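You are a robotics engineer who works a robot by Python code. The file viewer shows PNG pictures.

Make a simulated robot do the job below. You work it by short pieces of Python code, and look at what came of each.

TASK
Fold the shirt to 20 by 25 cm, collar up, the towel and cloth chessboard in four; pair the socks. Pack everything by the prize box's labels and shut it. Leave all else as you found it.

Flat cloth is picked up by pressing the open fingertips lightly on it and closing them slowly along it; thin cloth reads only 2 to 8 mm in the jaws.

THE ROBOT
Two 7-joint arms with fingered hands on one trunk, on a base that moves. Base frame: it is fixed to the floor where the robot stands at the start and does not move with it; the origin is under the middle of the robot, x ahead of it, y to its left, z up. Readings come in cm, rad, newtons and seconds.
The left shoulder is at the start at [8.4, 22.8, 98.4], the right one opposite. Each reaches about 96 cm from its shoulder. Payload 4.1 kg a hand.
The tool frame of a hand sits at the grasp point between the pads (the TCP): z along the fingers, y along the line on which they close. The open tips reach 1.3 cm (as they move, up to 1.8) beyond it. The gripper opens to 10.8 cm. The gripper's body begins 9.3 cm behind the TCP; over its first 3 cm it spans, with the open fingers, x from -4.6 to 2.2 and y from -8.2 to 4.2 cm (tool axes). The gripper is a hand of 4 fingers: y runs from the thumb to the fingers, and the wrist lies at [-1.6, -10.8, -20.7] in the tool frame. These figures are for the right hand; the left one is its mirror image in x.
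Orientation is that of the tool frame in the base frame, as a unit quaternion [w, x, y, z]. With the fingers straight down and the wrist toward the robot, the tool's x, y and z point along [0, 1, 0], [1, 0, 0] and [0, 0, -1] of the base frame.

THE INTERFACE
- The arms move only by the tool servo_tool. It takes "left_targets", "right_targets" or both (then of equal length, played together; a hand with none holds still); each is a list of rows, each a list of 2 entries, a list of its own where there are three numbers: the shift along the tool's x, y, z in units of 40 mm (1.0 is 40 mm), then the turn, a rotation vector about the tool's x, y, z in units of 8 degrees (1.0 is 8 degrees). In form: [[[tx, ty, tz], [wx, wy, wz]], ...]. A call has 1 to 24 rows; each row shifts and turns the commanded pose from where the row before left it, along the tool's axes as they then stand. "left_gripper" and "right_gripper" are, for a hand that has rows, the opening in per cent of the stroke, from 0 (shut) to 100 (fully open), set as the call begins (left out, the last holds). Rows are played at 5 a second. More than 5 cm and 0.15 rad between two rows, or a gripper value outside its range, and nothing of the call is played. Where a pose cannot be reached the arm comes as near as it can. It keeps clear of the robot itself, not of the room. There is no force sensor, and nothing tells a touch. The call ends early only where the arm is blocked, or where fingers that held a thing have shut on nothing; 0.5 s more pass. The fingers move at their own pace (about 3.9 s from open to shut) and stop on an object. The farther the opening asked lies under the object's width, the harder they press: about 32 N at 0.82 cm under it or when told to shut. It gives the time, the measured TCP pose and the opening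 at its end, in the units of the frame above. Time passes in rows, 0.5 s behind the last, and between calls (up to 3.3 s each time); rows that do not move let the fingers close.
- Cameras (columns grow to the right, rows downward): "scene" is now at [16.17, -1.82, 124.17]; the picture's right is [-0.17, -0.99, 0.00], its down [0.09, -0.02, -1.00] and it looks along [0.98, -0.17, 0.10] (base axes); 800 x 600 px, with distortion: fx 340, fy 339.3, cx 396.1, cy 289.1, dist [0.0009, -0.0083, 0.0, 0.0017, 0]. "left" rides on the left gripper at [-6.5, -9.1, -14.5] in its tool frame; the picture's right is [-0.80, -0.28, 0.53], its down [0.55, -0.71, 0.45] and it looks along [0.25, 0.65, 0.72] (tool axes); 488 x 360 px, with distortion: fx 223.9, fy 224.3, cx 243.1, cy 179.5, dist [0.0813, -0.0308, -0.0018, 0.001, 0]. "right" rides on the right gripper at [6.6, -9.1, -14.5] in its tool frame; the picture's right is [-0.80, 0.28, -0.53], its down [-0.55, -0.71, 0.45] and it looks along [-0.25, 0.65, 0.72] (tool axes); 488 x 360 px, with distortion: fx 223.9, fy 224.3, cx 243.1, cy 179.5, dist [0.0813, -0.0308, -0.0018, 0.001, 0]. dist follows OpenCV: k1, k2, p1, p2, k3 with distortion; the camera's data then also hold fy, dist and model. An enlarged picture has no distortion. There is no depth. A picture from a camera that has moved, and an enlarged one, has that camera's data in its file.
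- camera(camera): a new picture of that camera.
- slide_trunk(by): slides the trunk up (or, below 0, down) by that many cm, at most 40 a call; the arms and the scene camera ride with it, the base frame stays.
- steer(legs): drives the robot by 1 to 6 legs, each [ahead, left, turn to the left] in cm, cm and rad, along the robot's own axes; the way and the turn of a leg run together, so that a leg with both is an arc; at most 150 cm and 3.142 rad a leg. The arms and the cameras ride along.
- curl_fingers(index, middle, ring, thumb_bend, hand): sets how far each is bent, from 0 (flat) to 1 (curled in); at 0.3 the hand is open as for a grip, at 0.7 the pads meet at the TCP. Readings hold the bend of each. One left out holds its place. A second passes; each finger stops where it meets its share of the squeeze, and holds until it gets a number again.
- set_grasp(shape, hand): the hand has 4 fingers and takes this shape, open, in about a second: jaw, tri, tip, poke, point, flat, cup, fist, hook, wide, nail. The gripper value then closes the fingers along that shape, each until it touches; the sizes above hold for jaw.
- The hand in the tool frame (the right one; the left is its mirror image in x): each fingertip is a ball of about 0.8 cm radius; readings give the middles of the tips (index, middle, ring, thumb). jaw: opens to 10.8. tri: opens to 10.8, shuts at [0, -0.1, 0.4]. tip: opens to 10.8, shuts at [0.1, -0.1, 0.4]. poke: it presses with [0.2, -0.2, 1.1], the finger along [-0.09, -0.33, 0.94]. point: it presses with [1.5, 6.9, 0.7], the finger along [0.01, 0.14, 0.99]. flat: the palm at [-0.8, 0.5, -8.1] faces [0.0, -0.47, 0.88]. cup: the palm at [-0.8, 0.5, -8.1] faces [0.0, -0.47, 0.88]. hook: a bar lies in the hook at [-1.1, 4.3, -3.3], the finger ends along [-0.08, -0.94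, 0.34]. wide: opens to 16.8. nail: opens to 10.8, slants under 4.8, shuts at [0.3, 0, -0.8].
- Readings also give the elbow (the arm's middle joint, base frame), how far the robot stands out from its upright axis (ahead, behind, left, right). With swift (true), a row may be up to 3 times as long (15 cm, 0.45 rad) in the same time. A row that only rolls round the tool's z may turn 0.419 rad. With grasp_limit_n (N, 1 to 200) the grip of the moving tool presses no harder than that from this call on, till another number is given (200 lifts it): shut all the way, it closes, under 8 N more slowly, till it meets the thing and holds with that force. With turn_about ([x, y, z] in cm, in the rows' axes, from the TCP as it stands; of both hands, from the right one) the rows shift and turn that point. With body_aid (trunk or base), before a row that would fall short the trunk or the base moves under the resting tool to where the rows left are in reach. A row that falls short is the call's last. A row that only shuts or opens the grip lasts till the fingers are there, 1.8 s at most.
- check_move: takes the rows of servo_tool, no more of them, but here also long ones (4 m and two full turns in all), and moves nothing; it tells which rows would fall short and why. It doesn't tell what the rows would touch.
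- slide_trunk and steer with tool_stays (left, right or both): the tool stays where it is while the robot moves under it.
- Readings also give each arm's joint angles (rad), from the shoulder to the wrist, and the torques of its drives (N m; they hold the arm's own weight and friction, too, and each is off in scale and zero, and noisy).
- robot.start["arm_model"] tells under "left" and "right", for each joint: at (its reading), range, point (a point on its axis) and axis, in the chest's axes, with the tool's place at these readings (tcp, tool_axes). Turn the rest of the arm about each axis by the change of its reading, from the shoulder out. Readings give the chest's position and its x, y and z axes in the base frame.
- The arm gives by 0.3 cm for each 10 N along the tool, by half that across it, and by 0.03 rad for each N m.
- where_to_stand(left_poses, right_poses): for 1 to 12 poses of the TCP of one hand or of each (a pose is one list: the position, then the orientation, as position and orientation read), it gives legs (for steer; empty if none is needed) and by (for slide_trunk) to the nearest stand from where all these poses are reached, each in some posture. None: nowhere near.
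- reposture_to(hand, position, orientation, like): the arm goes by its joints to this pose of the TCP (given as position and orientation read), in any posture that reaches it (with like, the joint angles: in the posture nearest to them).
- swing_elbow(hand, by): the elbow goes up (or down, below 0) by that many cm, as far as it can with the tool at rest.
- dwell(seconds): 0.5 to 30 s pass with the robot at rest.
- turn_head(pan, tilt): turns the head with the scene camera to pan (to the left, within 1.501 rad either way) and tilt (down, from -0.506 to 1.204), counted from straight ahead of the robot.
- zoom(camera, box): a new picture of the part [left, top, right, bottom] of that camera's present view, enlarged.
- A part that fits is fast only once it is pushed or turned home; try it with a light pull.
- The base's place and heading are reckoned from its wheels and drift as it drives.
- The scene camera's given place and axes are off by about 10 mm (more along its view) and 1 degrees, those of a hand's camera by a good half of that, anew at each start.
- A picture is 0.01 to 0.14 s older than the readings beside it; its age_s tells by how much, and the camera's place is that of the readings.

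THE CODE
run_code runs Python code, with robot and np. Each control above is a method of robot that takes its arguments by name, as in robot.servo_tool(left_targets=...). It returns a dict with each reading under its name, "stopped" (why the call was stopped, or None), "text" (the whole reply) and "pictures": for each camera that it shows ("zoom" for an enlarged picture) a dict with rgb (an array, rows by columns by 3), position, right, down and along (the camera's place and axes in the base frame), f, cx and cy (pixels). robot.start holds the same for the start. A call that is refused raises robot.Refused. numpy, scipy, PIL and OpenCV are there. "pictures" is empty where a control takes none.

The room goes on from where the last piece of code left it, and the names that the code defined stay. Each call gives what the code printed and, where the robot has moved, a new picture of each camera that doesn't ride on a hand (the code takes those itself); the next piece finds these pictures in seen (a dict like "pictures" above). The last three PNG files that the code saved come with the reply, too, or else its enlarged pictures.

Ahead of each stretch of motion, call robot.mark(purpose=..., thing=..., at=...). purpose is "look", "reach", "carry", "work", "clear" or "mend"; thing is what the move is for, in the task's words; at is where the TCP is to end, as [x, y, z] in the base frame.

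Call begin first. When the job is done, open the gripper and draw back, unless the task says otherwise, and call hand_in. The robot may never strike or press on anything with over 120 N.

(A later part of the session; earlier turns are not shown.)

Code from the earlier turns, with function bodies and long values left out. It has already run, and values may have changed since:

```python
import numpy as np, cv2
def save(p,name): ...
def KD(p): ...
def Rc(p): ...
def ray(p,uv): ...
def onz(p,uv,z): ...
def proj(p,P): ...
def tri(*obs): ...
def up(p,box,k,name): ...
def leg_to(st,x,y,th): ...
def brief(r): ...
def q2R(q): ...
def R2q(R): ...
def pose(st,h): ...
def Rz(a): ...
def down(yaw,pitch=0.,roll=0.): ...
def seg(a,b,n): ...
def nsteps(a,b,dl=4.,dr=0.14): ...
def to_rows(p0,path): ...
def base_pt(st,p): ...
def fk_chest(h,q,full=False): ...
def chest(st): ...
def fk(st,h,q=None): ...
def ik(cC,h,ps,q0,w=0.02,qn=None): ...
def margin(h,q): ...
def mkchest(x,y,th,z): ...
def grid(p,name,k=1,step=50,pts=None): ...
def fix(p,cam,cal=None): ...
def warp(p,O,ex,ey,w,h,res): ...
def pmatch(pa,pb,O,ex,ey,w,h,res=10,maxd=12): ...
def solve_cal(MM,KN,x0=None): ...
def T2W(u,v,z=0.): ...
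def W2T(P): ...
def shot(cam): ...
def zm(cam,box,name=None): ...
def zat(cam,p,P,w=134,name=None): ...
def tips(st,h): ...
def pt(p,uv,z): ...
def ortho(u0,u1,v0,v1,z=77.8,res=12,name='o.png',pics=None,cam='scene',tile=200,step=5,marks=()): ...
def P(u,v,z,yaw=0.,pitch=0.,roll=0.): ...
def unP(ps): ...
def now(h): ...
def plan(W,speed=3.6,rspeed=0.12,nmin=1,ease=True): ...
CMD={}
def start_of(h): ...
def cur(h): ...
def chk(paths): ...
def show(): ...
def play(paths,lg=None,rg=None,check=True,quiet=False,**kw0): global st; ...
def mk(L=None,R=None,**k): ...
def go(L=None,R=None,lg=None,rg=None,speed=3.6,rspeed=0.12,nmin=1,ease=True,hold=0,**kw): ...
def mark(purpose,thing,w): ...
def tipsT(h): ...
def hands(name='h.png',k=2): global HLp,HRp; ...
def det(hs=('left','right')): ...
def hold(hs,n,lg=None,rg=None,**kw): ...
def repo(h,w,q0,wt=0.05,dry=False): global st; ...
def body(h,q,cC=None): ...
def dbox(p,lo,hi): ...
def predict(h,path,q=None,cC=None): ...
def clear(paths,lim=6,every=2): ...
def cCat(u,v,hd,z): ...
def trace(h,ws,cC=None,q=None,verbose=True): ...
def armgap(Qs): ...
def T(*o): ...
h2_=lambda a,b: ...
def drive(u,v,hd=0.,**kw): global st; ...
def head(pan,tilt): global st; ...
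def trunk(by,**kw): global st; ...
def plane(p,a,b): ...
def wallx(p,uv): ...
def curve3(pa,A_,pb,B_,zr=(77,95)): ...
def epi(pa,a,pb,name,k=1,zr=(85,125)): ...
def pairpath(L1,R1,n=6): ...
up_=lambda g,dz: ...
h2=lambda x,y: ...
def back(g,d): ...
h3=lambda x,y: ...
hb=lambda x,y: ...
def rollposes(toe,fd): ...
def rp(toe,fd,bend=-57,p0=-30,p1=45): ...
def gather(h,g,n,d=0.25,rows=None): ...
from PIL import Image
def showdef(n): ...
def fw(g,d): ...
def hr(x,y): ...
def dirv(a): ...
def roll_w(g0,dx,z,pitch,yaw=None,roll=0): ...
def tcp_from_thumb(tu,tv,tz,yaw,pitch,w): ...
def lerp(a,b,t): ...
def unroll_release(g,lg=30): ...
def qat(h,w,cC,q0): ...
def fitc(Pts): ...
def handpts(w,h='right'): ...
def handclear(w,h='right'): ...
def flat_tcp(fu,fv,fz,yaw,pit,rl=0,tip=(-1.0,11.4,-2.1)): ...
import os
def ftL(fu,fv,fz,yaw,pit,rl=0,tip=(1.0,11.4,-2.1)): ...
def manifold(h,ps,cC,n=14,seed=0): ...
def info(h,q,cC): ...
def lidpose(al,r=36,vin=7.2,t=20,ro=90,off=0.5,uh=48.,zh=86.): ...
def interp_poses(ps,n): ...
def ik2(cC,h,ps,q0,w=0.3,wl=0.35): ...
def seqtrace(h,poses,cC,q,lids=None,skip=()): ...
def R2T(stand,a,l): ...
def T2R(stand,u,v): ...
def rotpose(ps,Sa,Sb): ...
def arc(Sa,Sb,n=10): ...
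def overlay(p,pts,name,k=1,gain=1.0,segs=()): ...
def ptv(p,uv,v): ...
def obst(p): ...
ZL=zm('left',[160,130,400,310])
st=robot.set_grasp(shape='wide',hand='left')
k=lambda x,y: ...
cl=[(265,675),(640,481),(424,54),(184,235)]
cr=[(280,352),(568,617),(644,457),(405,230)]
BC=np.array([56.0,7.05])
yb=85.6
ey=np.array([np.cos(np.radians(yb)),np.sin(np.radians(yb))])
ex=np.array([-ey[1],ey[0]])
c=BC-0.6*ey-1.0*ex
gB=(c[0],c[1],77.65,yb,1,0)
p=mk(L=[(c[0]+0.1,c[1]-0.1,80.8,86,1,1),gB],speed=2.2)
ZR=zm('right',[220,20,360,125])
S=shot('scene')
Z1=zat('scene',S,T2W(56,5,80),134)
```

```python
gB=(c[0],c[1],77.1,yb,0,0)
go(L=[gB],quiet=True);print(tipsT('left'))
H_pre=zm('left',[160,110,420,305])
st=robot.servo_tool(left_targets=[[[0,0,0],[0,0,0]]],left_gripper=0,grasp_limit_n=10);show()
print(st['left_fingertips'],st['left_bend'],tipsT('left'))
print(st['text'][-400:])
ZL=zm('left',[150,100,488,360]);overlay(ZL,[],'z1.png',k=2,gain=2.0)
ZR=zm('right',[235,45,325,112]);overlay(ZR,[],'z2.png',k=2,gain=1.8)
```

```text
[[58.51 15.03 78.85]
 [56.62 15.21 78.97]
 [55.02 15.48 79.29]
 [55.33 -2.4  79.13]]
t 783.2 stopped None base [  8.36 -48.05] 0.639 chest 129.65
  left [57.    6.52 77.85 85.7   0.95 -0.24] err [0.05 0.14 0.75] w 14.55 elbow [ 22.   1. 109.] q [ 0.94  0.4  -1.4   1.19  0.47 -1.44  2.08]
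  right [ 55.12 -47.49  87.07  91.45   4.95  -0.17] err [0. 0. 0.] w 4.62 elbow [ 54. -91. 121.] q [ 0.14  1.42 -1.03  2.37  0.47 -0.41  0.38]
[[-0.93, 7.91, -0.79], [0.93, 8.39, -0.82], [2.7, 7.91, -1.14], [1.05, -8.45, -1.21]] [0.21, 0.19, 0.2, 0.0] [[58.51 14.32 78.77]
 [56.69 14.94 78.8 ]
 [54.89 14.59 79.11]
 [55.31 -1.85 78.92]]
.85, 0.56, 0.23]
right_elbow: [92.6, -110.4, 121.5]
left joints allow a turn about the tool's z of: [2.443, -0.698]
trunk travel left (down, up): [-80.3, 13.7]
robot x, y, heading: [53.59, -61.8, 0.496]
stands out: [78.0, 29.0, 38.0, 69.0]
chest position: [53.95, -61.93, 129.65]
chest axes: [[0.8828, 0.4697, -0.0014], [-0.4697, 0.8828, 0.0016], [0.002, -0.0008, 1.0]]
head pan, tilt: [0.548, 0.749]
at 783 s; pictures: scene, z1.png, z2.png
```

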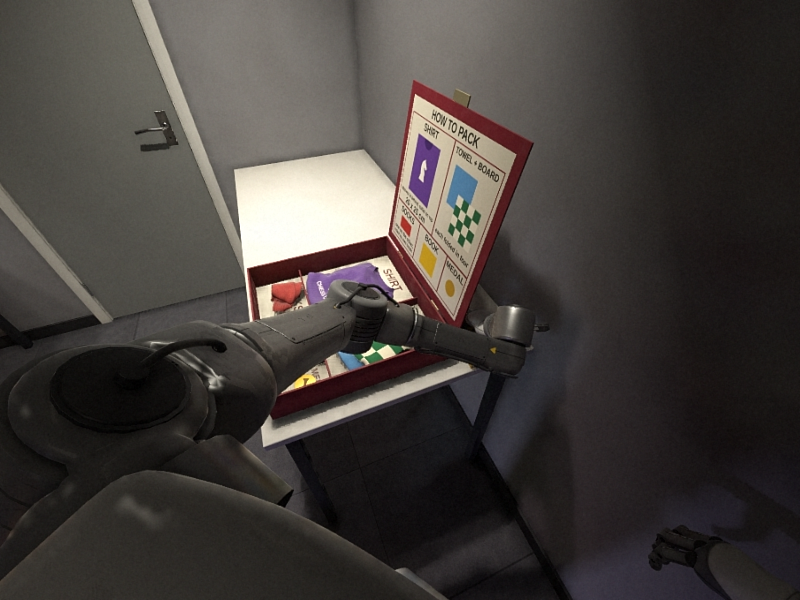

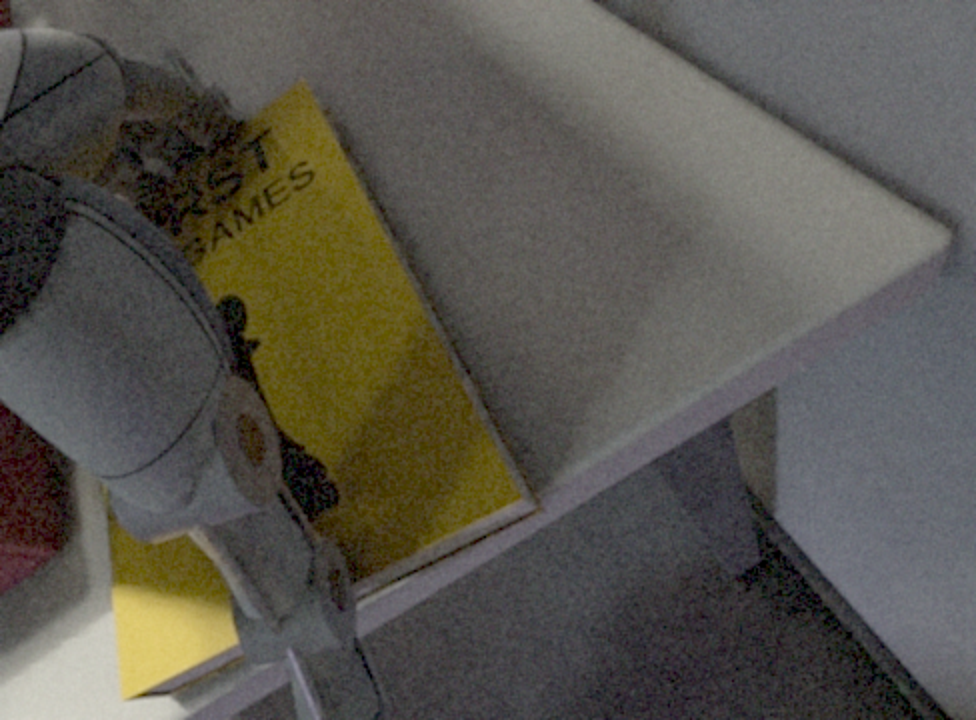

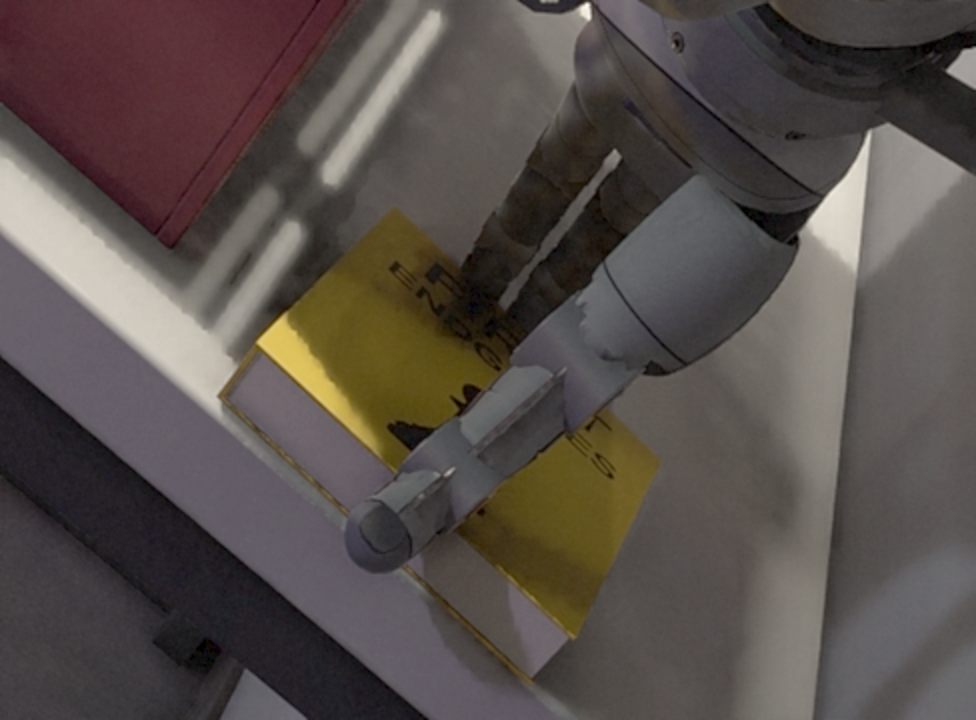

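```python
H_a=zm('left',[150,100,488,360])
mark('carry','book',(c[0],c[1],78.6))
go(L=[(c[0],c[1],78.6,yb,0,0)],hold=3)
print(st['left_fingertips'],st['left_bend'],tipsT('left'))
ZL=zm('left',[150,100,488,360]);overlay(ZL,[],'z1.png',k=2,gain=2.0)
ZR=zm('right',[235,45,325,112]);overlay(ZR,[],'z2.png',k=2,gain=1.8)
print(len(os.listdir('pics')),sorted(os.listdir('pics'))[-10:])
```

```text
t 784.5 stopped None base [  8.36 -48.05] 0.639 chest 129.64
  left [56.94  6.4  78.63 85.81 -0.33 -0.15] err [-0.01  0.02  0.03] w 14.24 elbow [ 22.   1. 110.] q [ 0.94  0.42 -1.38  1.23  0.49 -1.46  2.07]
  right [ 55.19 -47.42  87.06  91.45   4.95  -0.17] err [0. 0. 0.] w 4.62 elbow [ 54. -91. 122.] q [ 0.13  1.42 -1.02  2.37  0.47 -0.41  0.38]
[[-0.89, 7.46, -0.48], [0.96, 7.47, -0.46], [2.75, 7.8, -0.99], [0.98, -8.21, -1.01]] [0.24, 0.24, 0.21, 0.0] [[58.37 13.78 79.07]
 [56.53 13.92 79.04]
 [54.77 14.38 79.57]
 [55.36 -1.71 79.68]]
2058 ['995_left.json', '995_left.png', '996_right.json', '996_right.png', '997_scene.json', '997_scene.png', '998_zoom.json', '998_zoom.png', '999_zoom.json', '999_zoom.png']
at 784 s; pictures: scene, z1.png, z2.png
```

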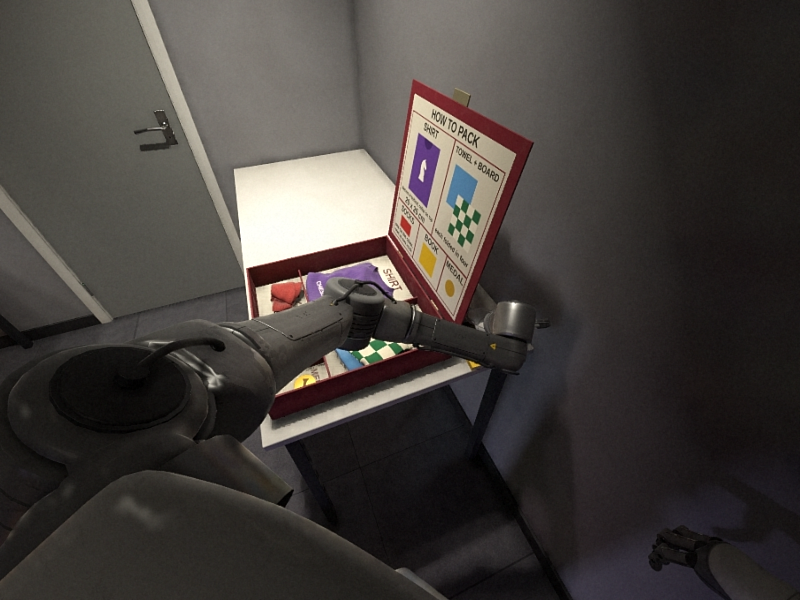

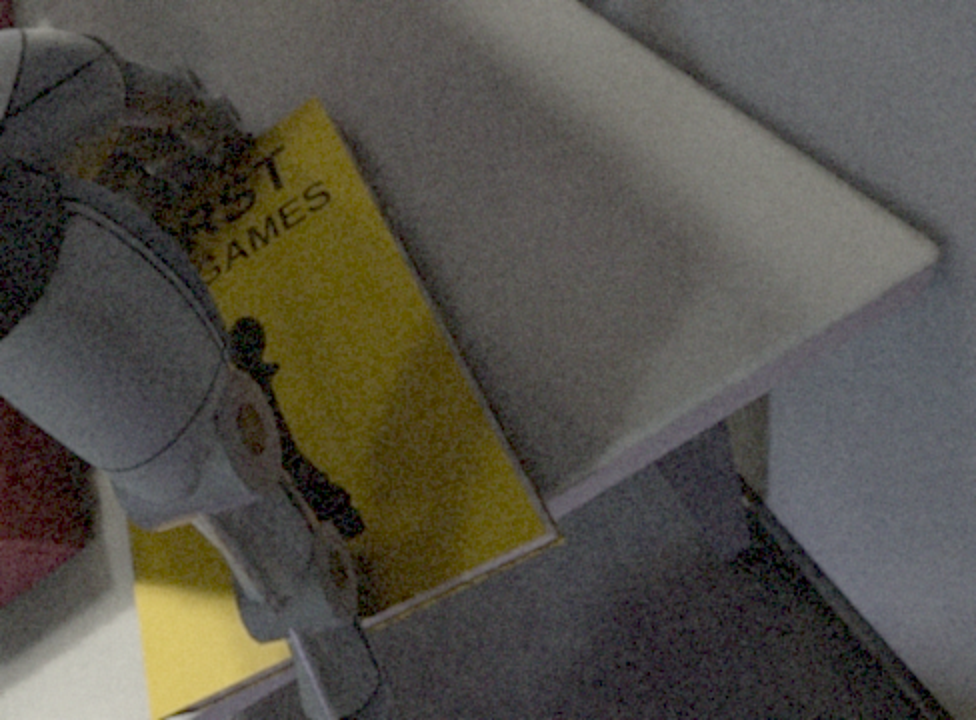

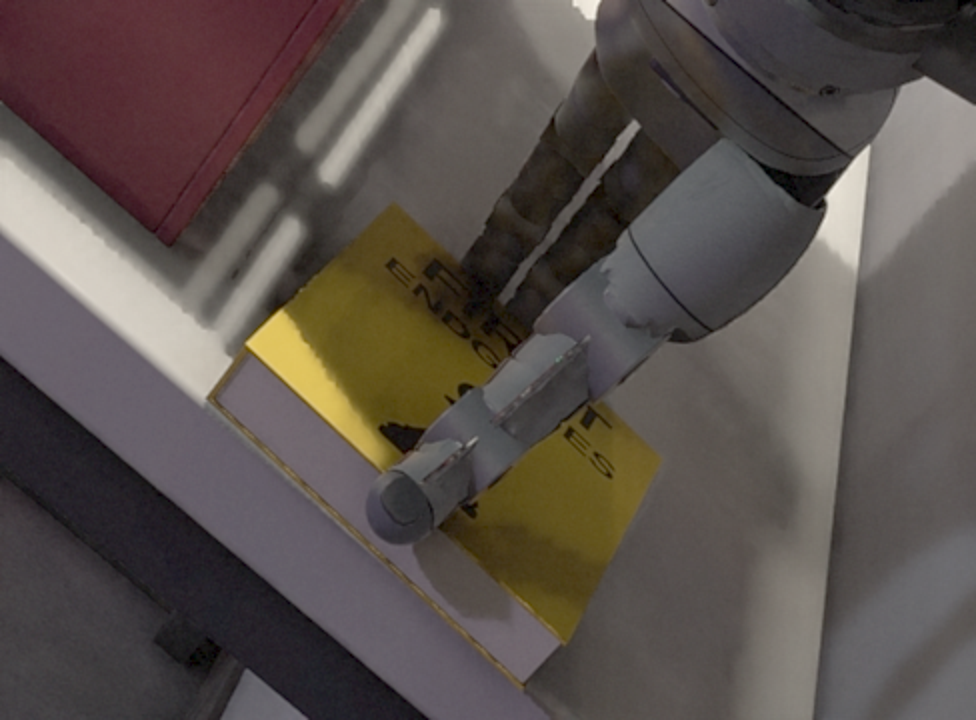

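```python
fs=sorted([f for f in os.listdir('pics') if f.endswith('_left.png')],key=lambda f:int(f.split('_')[0]))
print(len(fs),fs[:12],fs[-12:])
ims=[Image.open('pics/'+f).convert('RGB') for f in fs[:6]]
W_=Image.new('RGB',(488*3,720))
for i,im in enumerate(ims): W_.paste(Image.fromarray(np.clip((np.array(im)/255.)**(1/1.6)*255,0,255).astype(np.uint8)),((i%3)*488,(i//3)*360))
W_.save('o.png')
print(robot.start.get('left_width'),robot.start.get('left_fingertips'))
```

```text
147 ['000_left.png', '005_left.png', '031_left.png', '053_left.png', '080_left.png', '089_left.png', '095_left.png', '101_left.png', '107_left.png', '132_left.png', '146_left.png', '163_left.png'] ['1452_left.png', '1463_left.png', '1485_left.png', '1492_left.png', '1501_left.png', '1504_left.png', '1515_left.png', '1521_left.png', '1526_left.png', '1535_left.png', '1541_left.png', '1547_left.png']
10.77 [[-0.87, 6.07, 0.36], [1.01, 6.2, 0.42], [2.75, 6.24, -0.06], [0.69, -6.11, 0.23]]
at 784 s; pictures: o.png
```

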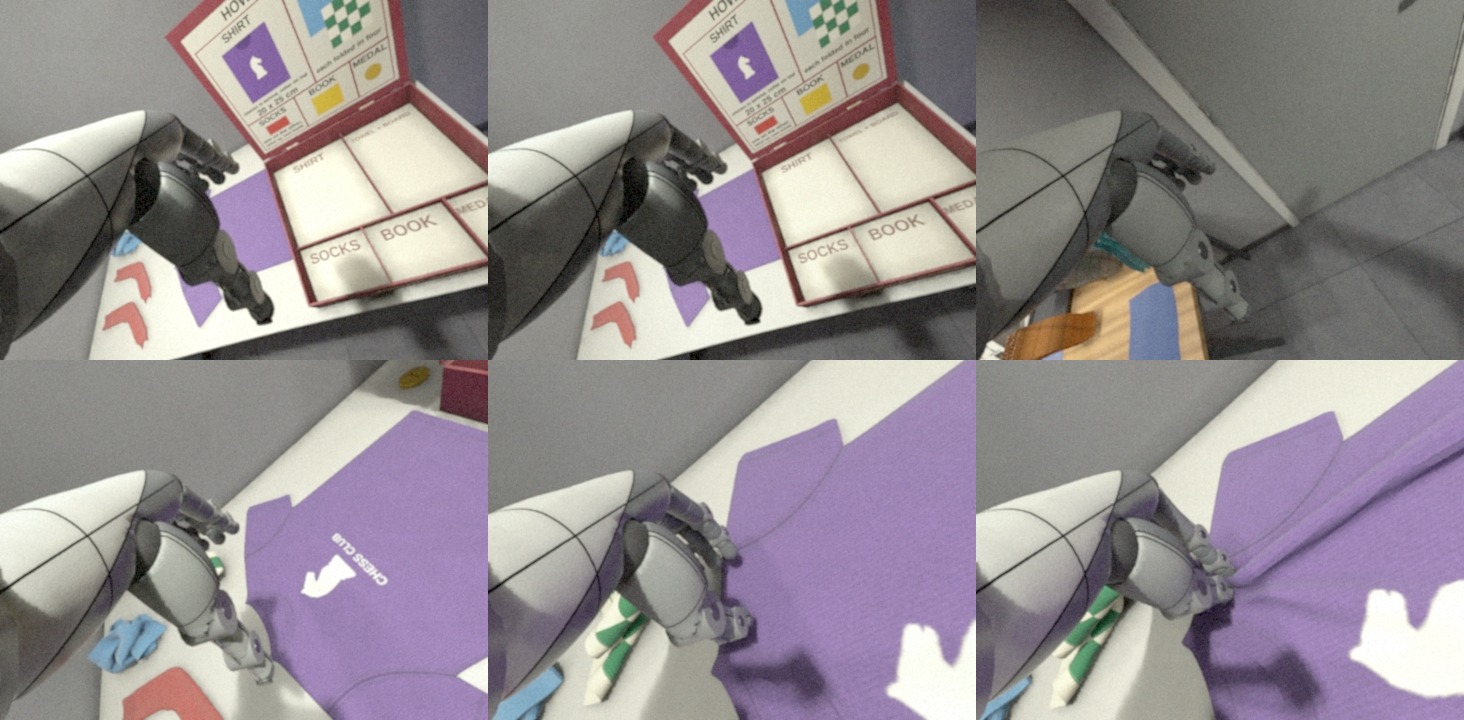

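```python
HLp=shot('left');Pw,Rw=pose(st,'left')
def toolpt(p,uv,x):
    d=Rw.inv().apply(ray(p,uv)[0]);o=Rw.inv().apply(np.array(p['position'])-Pw);return np.round(o+d*(x-o[0])/d[0],2)
def toolproj(p,t): return np.round(proj(p,Pw+Rw.apply(t)),1)
print('jaw tip proj',toolproj(HLp,[0.69,-6.11,0.23]))
for x in (-0.2,-0.6):
    print(x,'jaw MCP',toolpt(HLp,(228,252),x-0.2),'IP',toolpt(HLp,(255,286),x))
    print(x,'wide MCP',toolpt(ZL,k(250,422),x-0.2),'IP',toolpt(ZL,k(338,570),x))
im=Image.open('pics/053_left.png').convert('RGB').crop((170,90,310,340)).resize((560,1000),Image.BICUBIC)
im2=Image.fromarray(np.clip((HLp['rgb']/255.)**(1/2.2)*255,0,255).astype(np.uint8)).crop((170,110,310,360)).resize((560,1000),Image.BICUBIC)
W_=Image.new('RGB',(1120,1000));W_.paste(im,(0,0));W_.paste(im2,(560,0));W_.save('o.png')
```

```text
jaw tip proj [264.6 306.9]
-0.2 jaw MCP [-0.4  -3.94 -4.33] IP [-0.2  -5.44 -2.  ]
-0.2 wide MCP [-0.4  -3.82 -4.43] IP [-0.2  -6.38 -2.35]
-0.6 jaw MCP [-0.8  -4.31 -5.03] IP [-0.6  -5.7  -2.83]
-0.6 wide MCP [-0.8  -4.2  -5.12] IP [-0.6  -6.58 -3.16]
at 784 s; pictures: o.png
```

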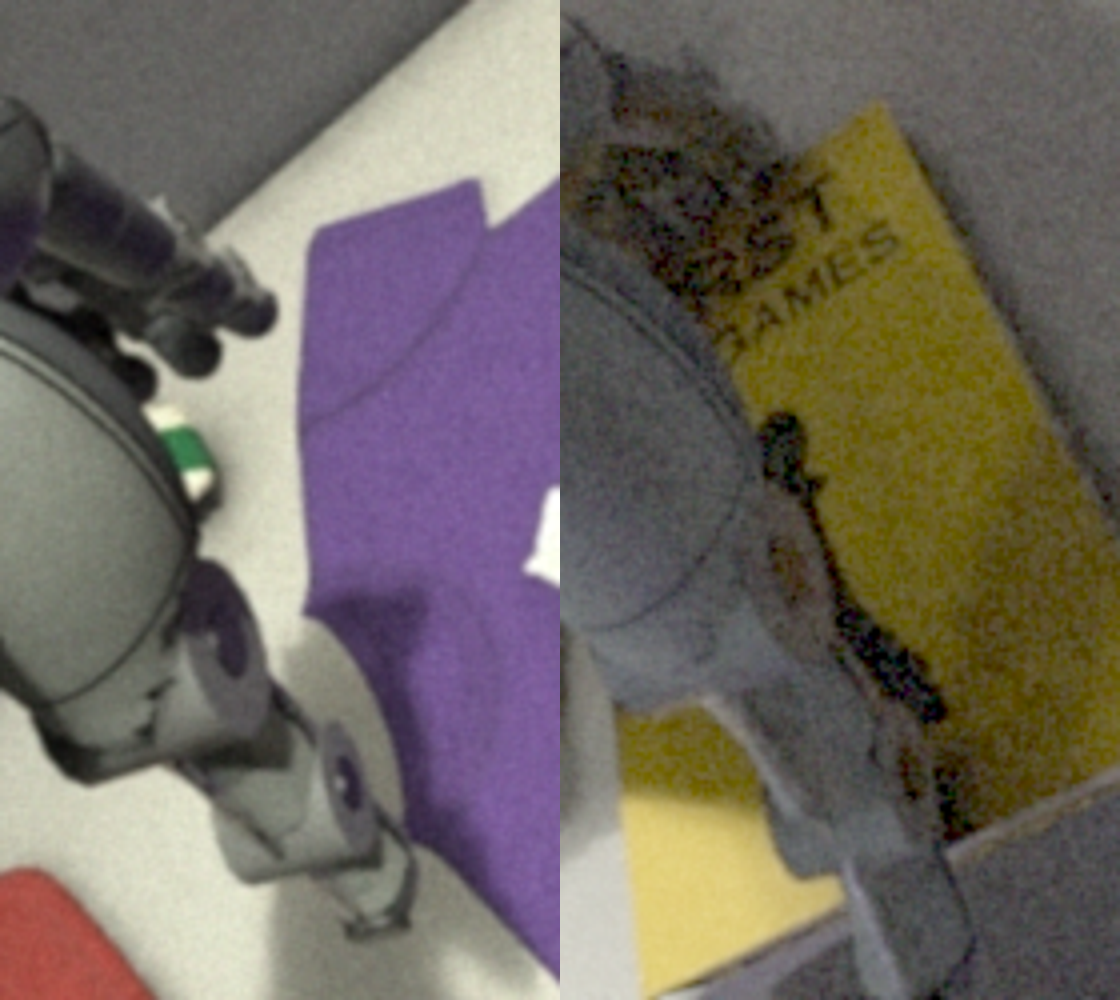

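```python
c2=c-2.2*ey
gA=(c2[0],c2[1],78.05,yb,-7.5,0)
mark('mend','book',gA)
g0=cur('left')
p=plan({'left':[g0,gA]},speed=0.7,rspeed=0.04,ease=False)
p['left']=[P(*g0)]*3+p['left'];print(len(p['left']),chk(p));Qs=clear(p,lim=5,every=1)
play(p,lg=100)
print(st['left_fingertips'],st['left_bend'],tipsT('left'))
ZL=zm('left',[150,100,488,360]);overlay(ZL,[],'z1.png',k=2,gain=2.0)
ZR=zm('right',[235,45,325,112]);overlay(ZR,[],'z2.png',k=2,gain=1.8)
```

```text
7 (True, 'every row is in reach')
 clear left {('wrist', 'lid'): (2.9, 6), ('cuff', 'lid'): (3.0, 4), ('palm', 'lid'): (2.4, 2), ('palm', 'box'): (4.0, 6), ('cam', 'backwall'): (4.4, 0)} end q [ 0.93  0.41 -1.33  1.24  0.58 -1.43  2.02] min margin 0.56
t 787.2 stopped None base [  8.36 -48.05] 0.639 chest 129.64
  left [56.77  4.24 78.14 85.66 -7.24 -0.22] err [-0.01  0.06  0.09] w 16.74 elbow [ 22.   1. 109.] q [ 0.92  0.42 -1.32  1.26  0.57 -1.44  2.03]
  right [ 55.19 -47.42  87.03  91.45   4.94  -0.05] err [0. 0. 0.] w 4.62 elbow [ 54. -91. 122.] q [ 0.13  1.42 -1.02  2.37  0.47 -0.41  0.38]
[[-0.92, 9.2, -2.01], [0.94, 9.13, -1.87], [2.74, 9.26, -2.24], [1.06, -8.91, -1.57]] [0.11, 0.14, 0.1, 0.0] [[58.39 13.53 78.98]
 [56.53 13.58 78.84]
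 [54.74 13.89 79.18]
 [55.05 -4.29 80.82]]
at 787 s; pictures: scene, z1.png, z2.png
```

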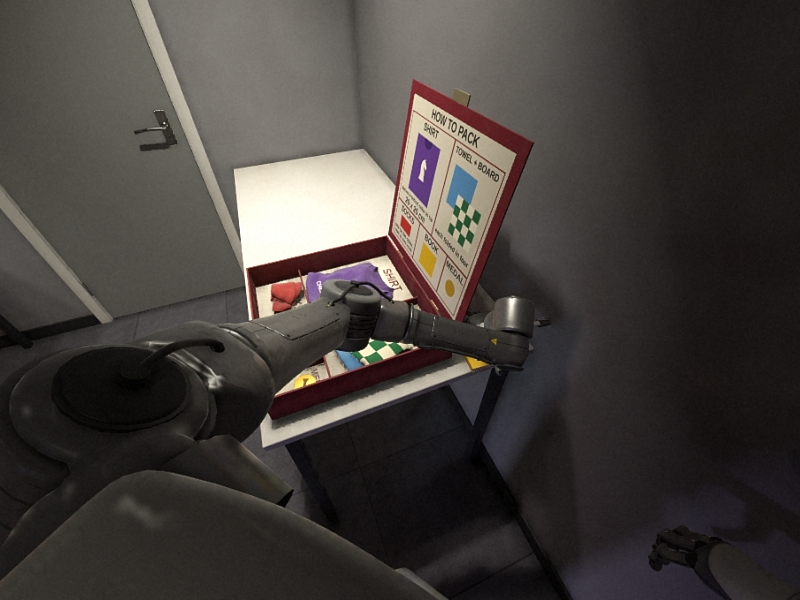

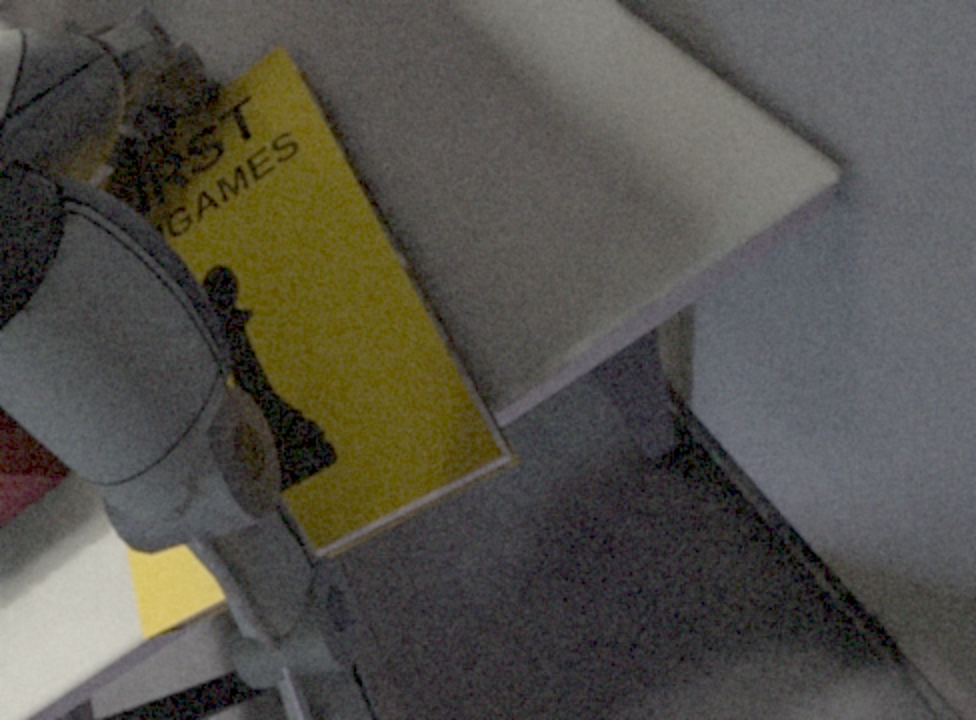

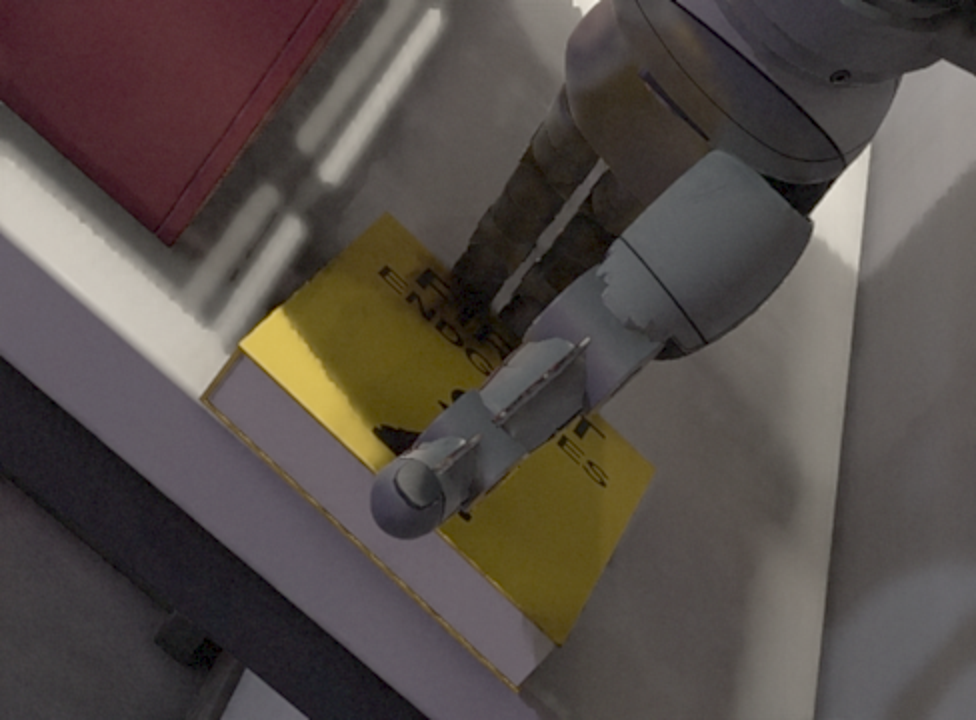

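```python
print(T((ZL,k(505,450)),(ZR,k(563,645))),T((ZL,k(283,45)),(ZR,k(657,468))))
st=robot.curl_fingers(hand='left',thumb_bend=0.45);show()
print(st['left_fingertips'],st['left_bend'],tipsT('left'))
ZL=zm('left',[150,100,488,360]);overlay(ZL,[],'z1.png',k=2,gain=2.0)
ZR=zm('right',[235,45,325,112]);overlay(ZR,[],'z2.png',k=2,gain=1.8)
print(st['text'][:300])
```

```text
(array([60.27, -1.31, 79.15]), array([0.09, 0.09])) (array([61.56, 12.81, 79.05]), array([0.1, 0.1]))
t 788.6 stopped None base [  8.36 -48.05] 0.639 chest 129.64
  left [56.74  4.24 78.11 85.66 -7.24 -0.22] err [-0.04  0.06  0.06] w 14.7 elbow [ 22.   1. 109.] q [ 0.92  0.42 -1.32  1.26  0.57 -1.44  2.03]
  right [ 55.19 -47.42  87.03  91.45   4.94  -0.05] err [0. 0. 0.] w 4.62 elbow [ 54. -91. 122.] q [ 0.13  1.42 -1.02  2.37  0.47 -0.41  0.38]
[[-0.92, 9.2, -2.01], [0.94, 9.13, -1.87], [2.74, 9.26, -2.24], [0.77, -6.84, -0.16]] [0.11, 0.14, 0.1, 0.27] [[58.36 13.52 78.95]
 [56.5  13.57 78.81]
 [54.72 13.89 79.15]
 [55.46 -2.45 79.13]]
time_s: 788.6
left_position: [108.95, -16.96, 78.11]
left_orientation: [-0.005, 0.109, 0.992, -0.063]
left_width: 14.7
left_shape: fingers
left_bend: [0.11, 0.14, 0.1, 0.27]
left_fingertips: [[-0.92, 9.2, -2.01], [0.94, 9.13, -1.87], [2.74, 9.26, -2.24], [0.77, -6.84, -0.16]]
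left_joint angles: [0.9
at 789 s; pictures: scene, z1.png, z2.png
```

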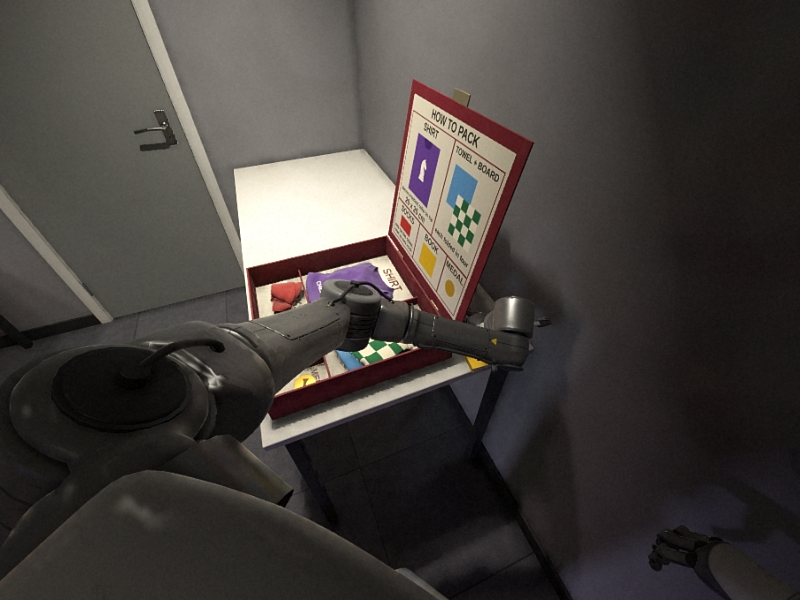

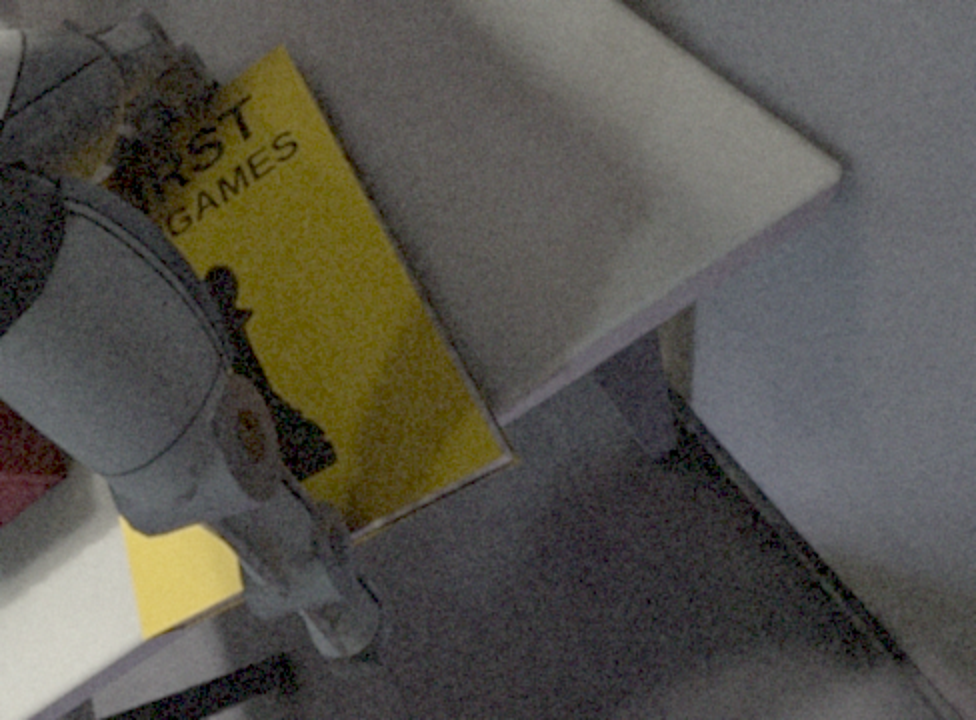

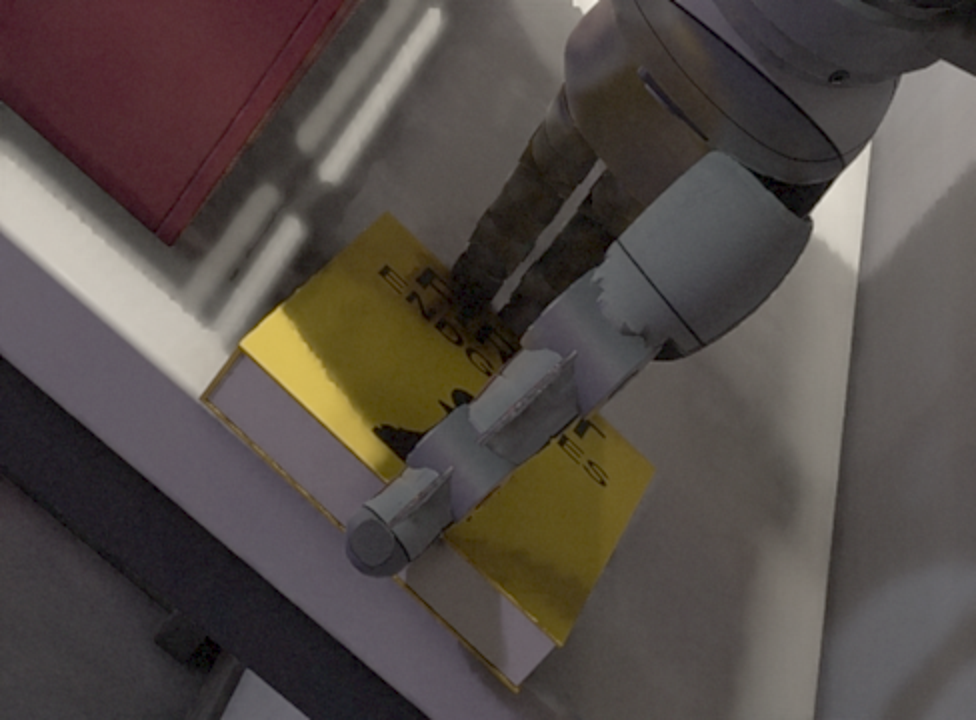

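```python
st=robot.dwell(seconds=0.5);show()
print(st['left_fingertips'],st['left_bend'],tipsT('left'))
ZL=zm('left',[150,100,488,360]);overlay(ZL,[],'z1.png',k=2,gain=2.0)
ZR=zm('right',[235,45,325,112]);overlay(ZR,[],'z2.png',k=2,gain=1.8)
```

```text
t 789.1 stopped None base [  8.36 -48.05] 0.639 chest 129.64
  left [56.75  4.25 78.1  85.78 -7.36 -0.23] err [-0.03  0.07  0.05] w 14.64 elbow [ 22.   1. 109.] q [ 0.92  0.42 -1.32  1.26  0.57 -1.44  2.03]
  right [ 55.19 -47.42  87.03  91.45   4.94  -0.05] err [0. 0. 0.] w 4.62 elbow [ 54. -91. 122.] q [ 0.13  1.42 -1.02  2.37  0.47 -0.41  0.38]
[[-0.92, 9.2, -2.01], [0.94, 9.13, -1.87], [2.74, 9.26, -2.24], [0.81, -6.67, 0.04]] [0.11, 0.13, 0.1, 0.3] [[58.35 13.54 78.92]
 [56.49 13.59 78.78]
 [54.7  13.89 79.12]
 [55.45 -2.29 78.91]]
at 789 s; pictures: scene, z1.png, z2.png
```

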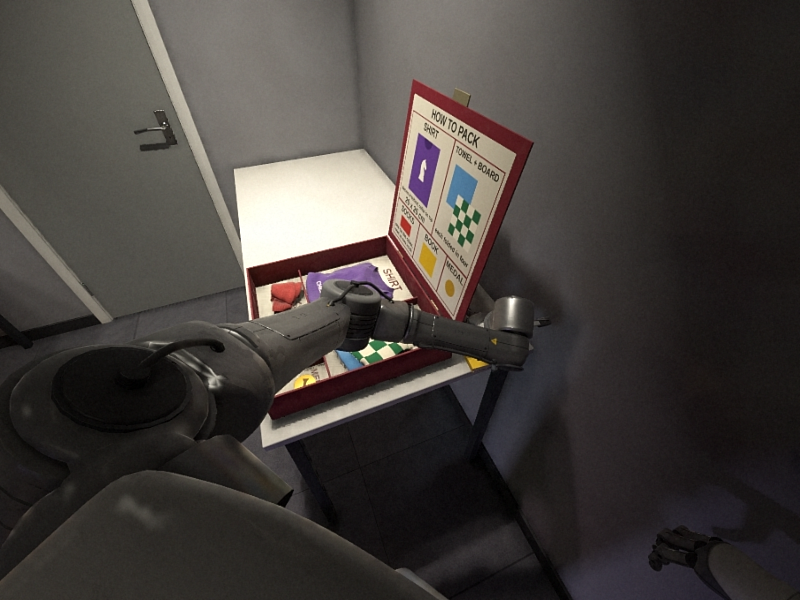

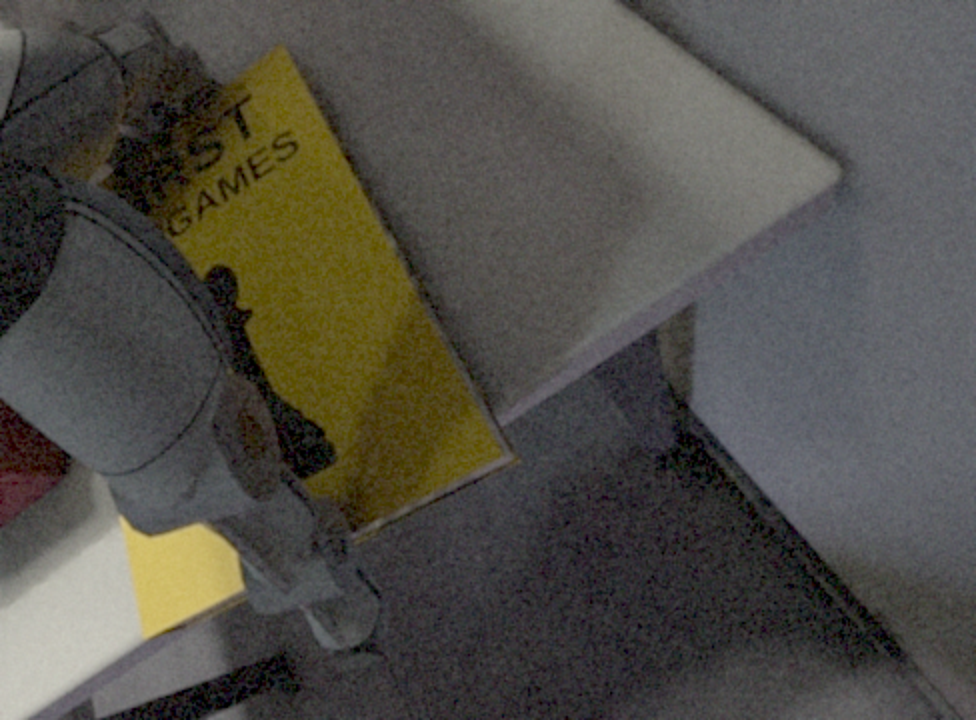

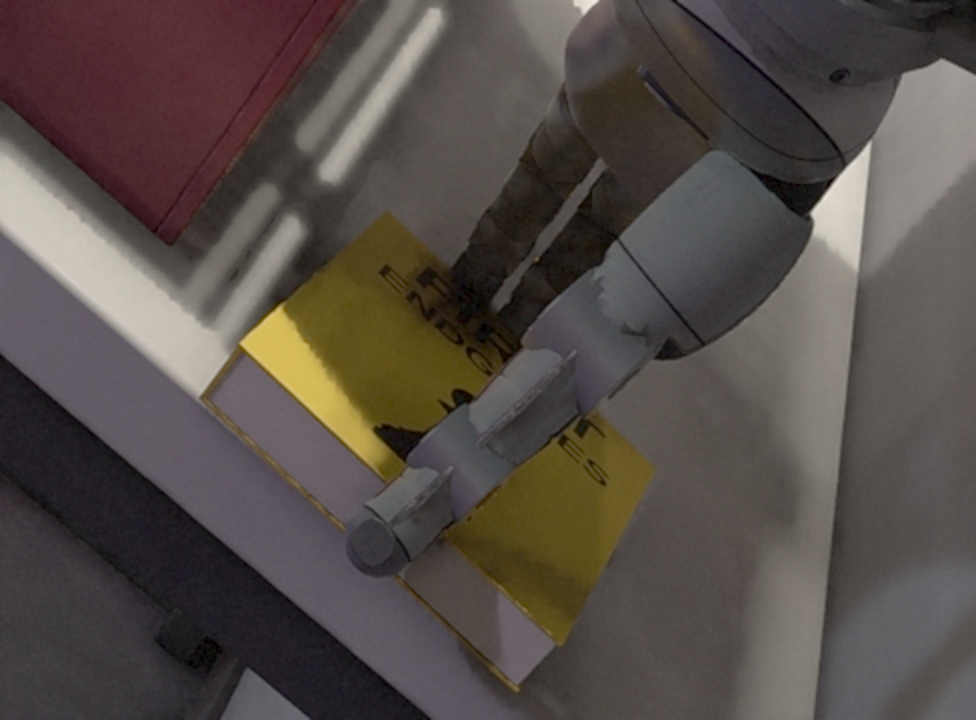

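```python
st=robot.curl_fingers(hand='left',index=0.25,middle=0.25,ring=0.25,thumb_bend=0.5);show()
print(st['left_fingertips'],st['left_bend'],tipsT('left'))
ZL=zm('left',[150,100,488,360]);overlay(ZL,[],'z1.png',k=2,gain=2.0)
ZR=zm('right',[235,45,325,112]);overlay(ZR,[],'z2.png',k=2,gain=1.8)
```

```text
t 790.1 stopped None base [  8.36 -48.05] 0.639 chest 129.65
  left [56.79  4.25 78.3  85.78 -7.02 -0.19] err [0.01 0.07 0.25] w 14.53 elbow [ 22.   1. 109.] q [ 0.92  0.42 -1.32  1.26  0.56 -1.45  2.03]
  right [ 55.16 -47.44  87.03  91.45   4.95  -0.17] err [0. 0. 0.] w 4.62 elbow [ 54. -91. 122.] q [ 0.14  1.42 -1.03  2.37  0.47 -0.41  0.38]
[[-1.18, 9.21, -1.6], [0.93, 9.22, -1.61], [2.96, 9.13, -1.77], [0.82, -6.54, 0.04]] [0.11, 0.14, 0.11, 0.22] [[58.65 13.48 78.77]
 [56.54 13.65 78.77]
 [54.51 13.72 78.93]
 [55.49 -2.16 79.06]]
at 790 s; pictures: scene, z1.png, z2.png
```

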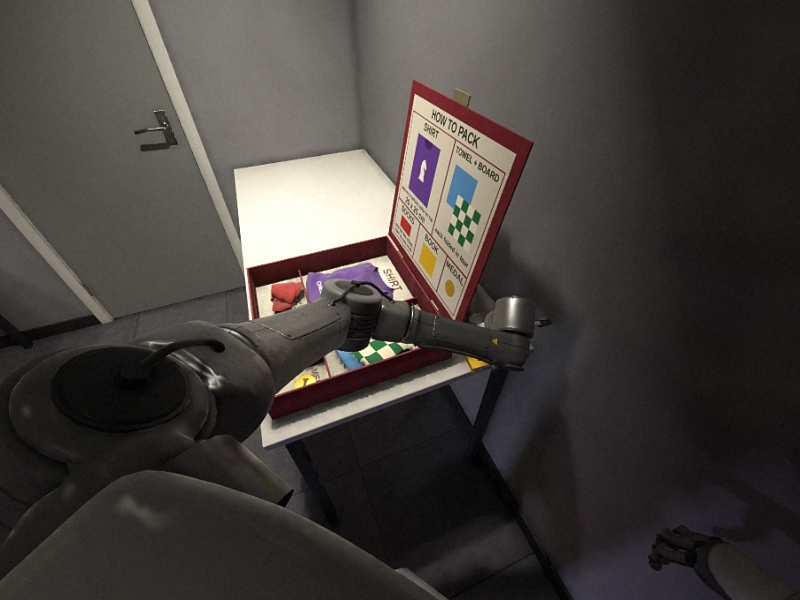

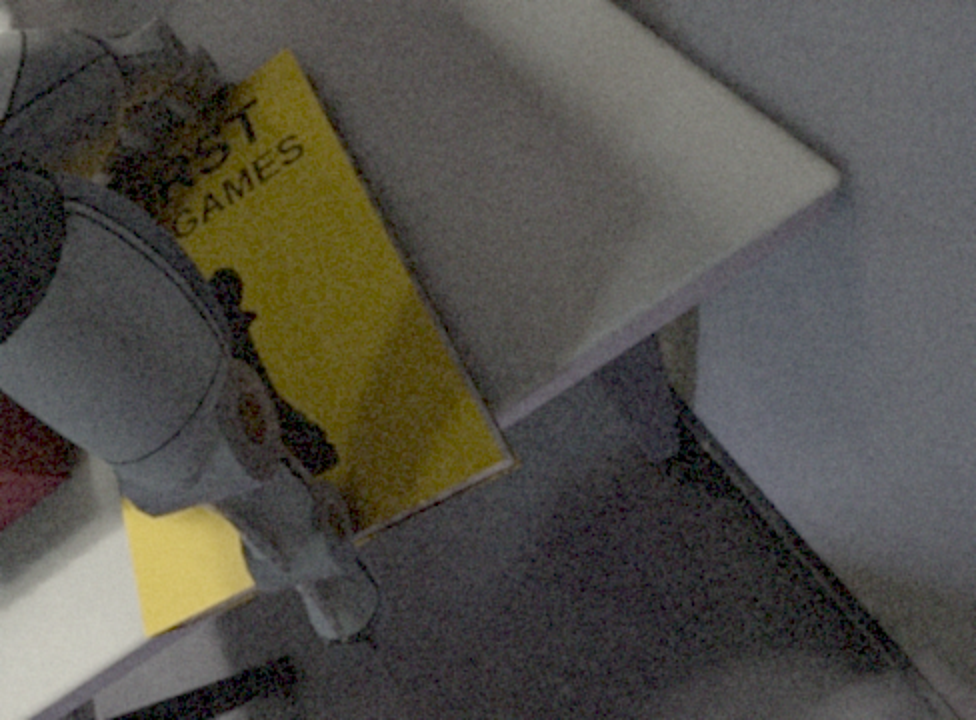

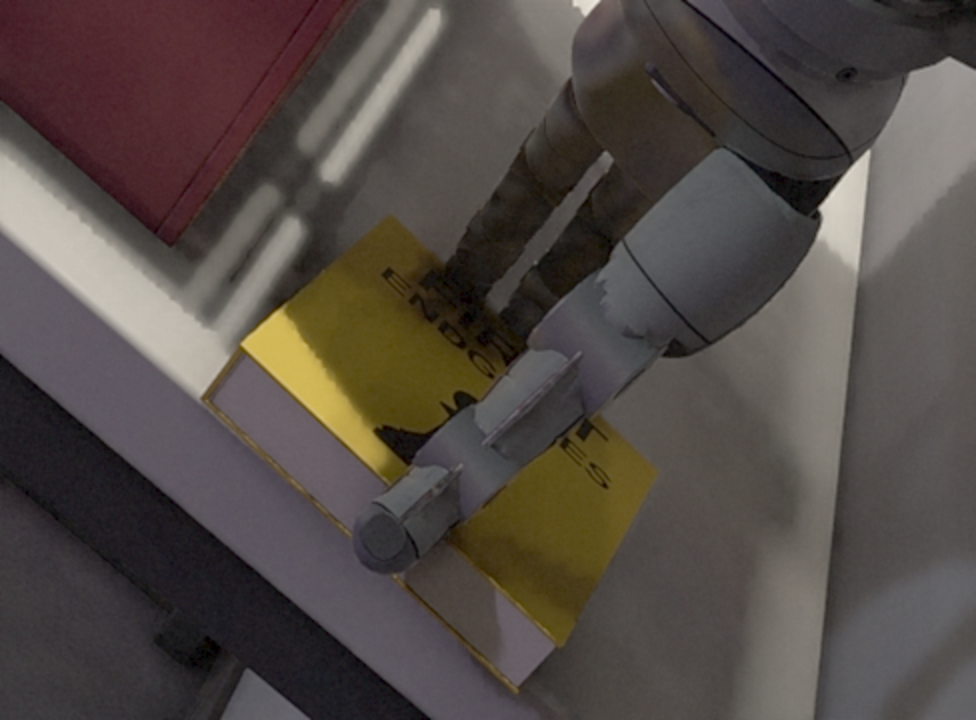

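```python
def bookcorner(p):
    """near-right top/bottom corner and far-right corner of the yellow cover in a zoom of the left camera"""
    a=cv2.GaussianBlur(p['rgb'].astype(np.float32),(0,0),1.2)
    m=(a[...,0]-a[...,2])/(a[...,0]+a[...,2]+8)>0.35
    n,lab,stt,_=cv2.connectedComponentsWithStats(m.astype(np.uint8));i=1+stt[1:,4].argmax();ys,xs=np.nonzero(lab==i)
    s=xs*0.9+ys*0.3;j=np.argsort(s)[-12:];t=np.argsort(ys-0.2*xs)[:12]
    return np.round([xs[j].mean(),ys[j].mean(),xs[t].mean(),ys[t].mean()],1),int(stt[i,4])
BOX=[150,100,488,360]
Za=zm('left',BOX);print('before',bookcorner(Za))
mark('carry','book',(c2[0],c2[1],79.6))
go(L=[(c2[0],c2[1],79.6,yb,-7.2,0)],nmin=3,quiet=True)
Zb=zm('left',BOX);print(st['time_s'],bookcorner(Zb),st['left_fingertips'],st['left_width'])
st=robot.dwell(seconds=1.5)
Zc=zm('left',BOX);print(st['time_s'],bookcorner(Zc),st['left_fingertips'],st['left_width']);show()
overlay(Zc,[],'z1.png',k=2,gain=2.0)
ZR=zm('right',[235,45,325,112]);overlay(ZR,[],'z2.png',k=2,gain=1.8)
```

```text
before (array([249.1, 228.3, 143. ,  25.8]), 18512)
791.2 (array([257.1, 230.3, 150.8,  37.2]), 17812) [[-1.18, 9.01, -1.54], [0.84, 9.1, -1.51], [3.0, 8.98, -1.65], [0.69, -6.0, 0.2]] 13.65
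792.7 (array([257.7, 230.5, 151.5,  38.7]), 17554) [[-0.99, 8.89, -1.35], [0.83, 9.07, -1.37], [2.95, 8.93, -1.38], [0.73, -5.82, 0.15]] 13.4
t 792.7 stopped None base [  8.36 -48.05] 0.639 chest 129.65
  left [56.77  4.23 79.73 85.67 -7.26 -0.11] err [-0.01  0.05  0.13] w 13.4 elbow [ 22.   2. 110.] q [ 0.94  0.45 -1.32  1.31  0.59 -1.48  2.03]
  right [ 55.17 -47.41  87.03  91.45   4.94  -0.05] err [0. 0. 0.] w 4.62 elbow [ 54. -91. 122.] q [ 0.13  1.42 -1.02  2.37  0.47 -0.41  0.38]
at 793 s; pictures: scene, z1.png, z2.png
```

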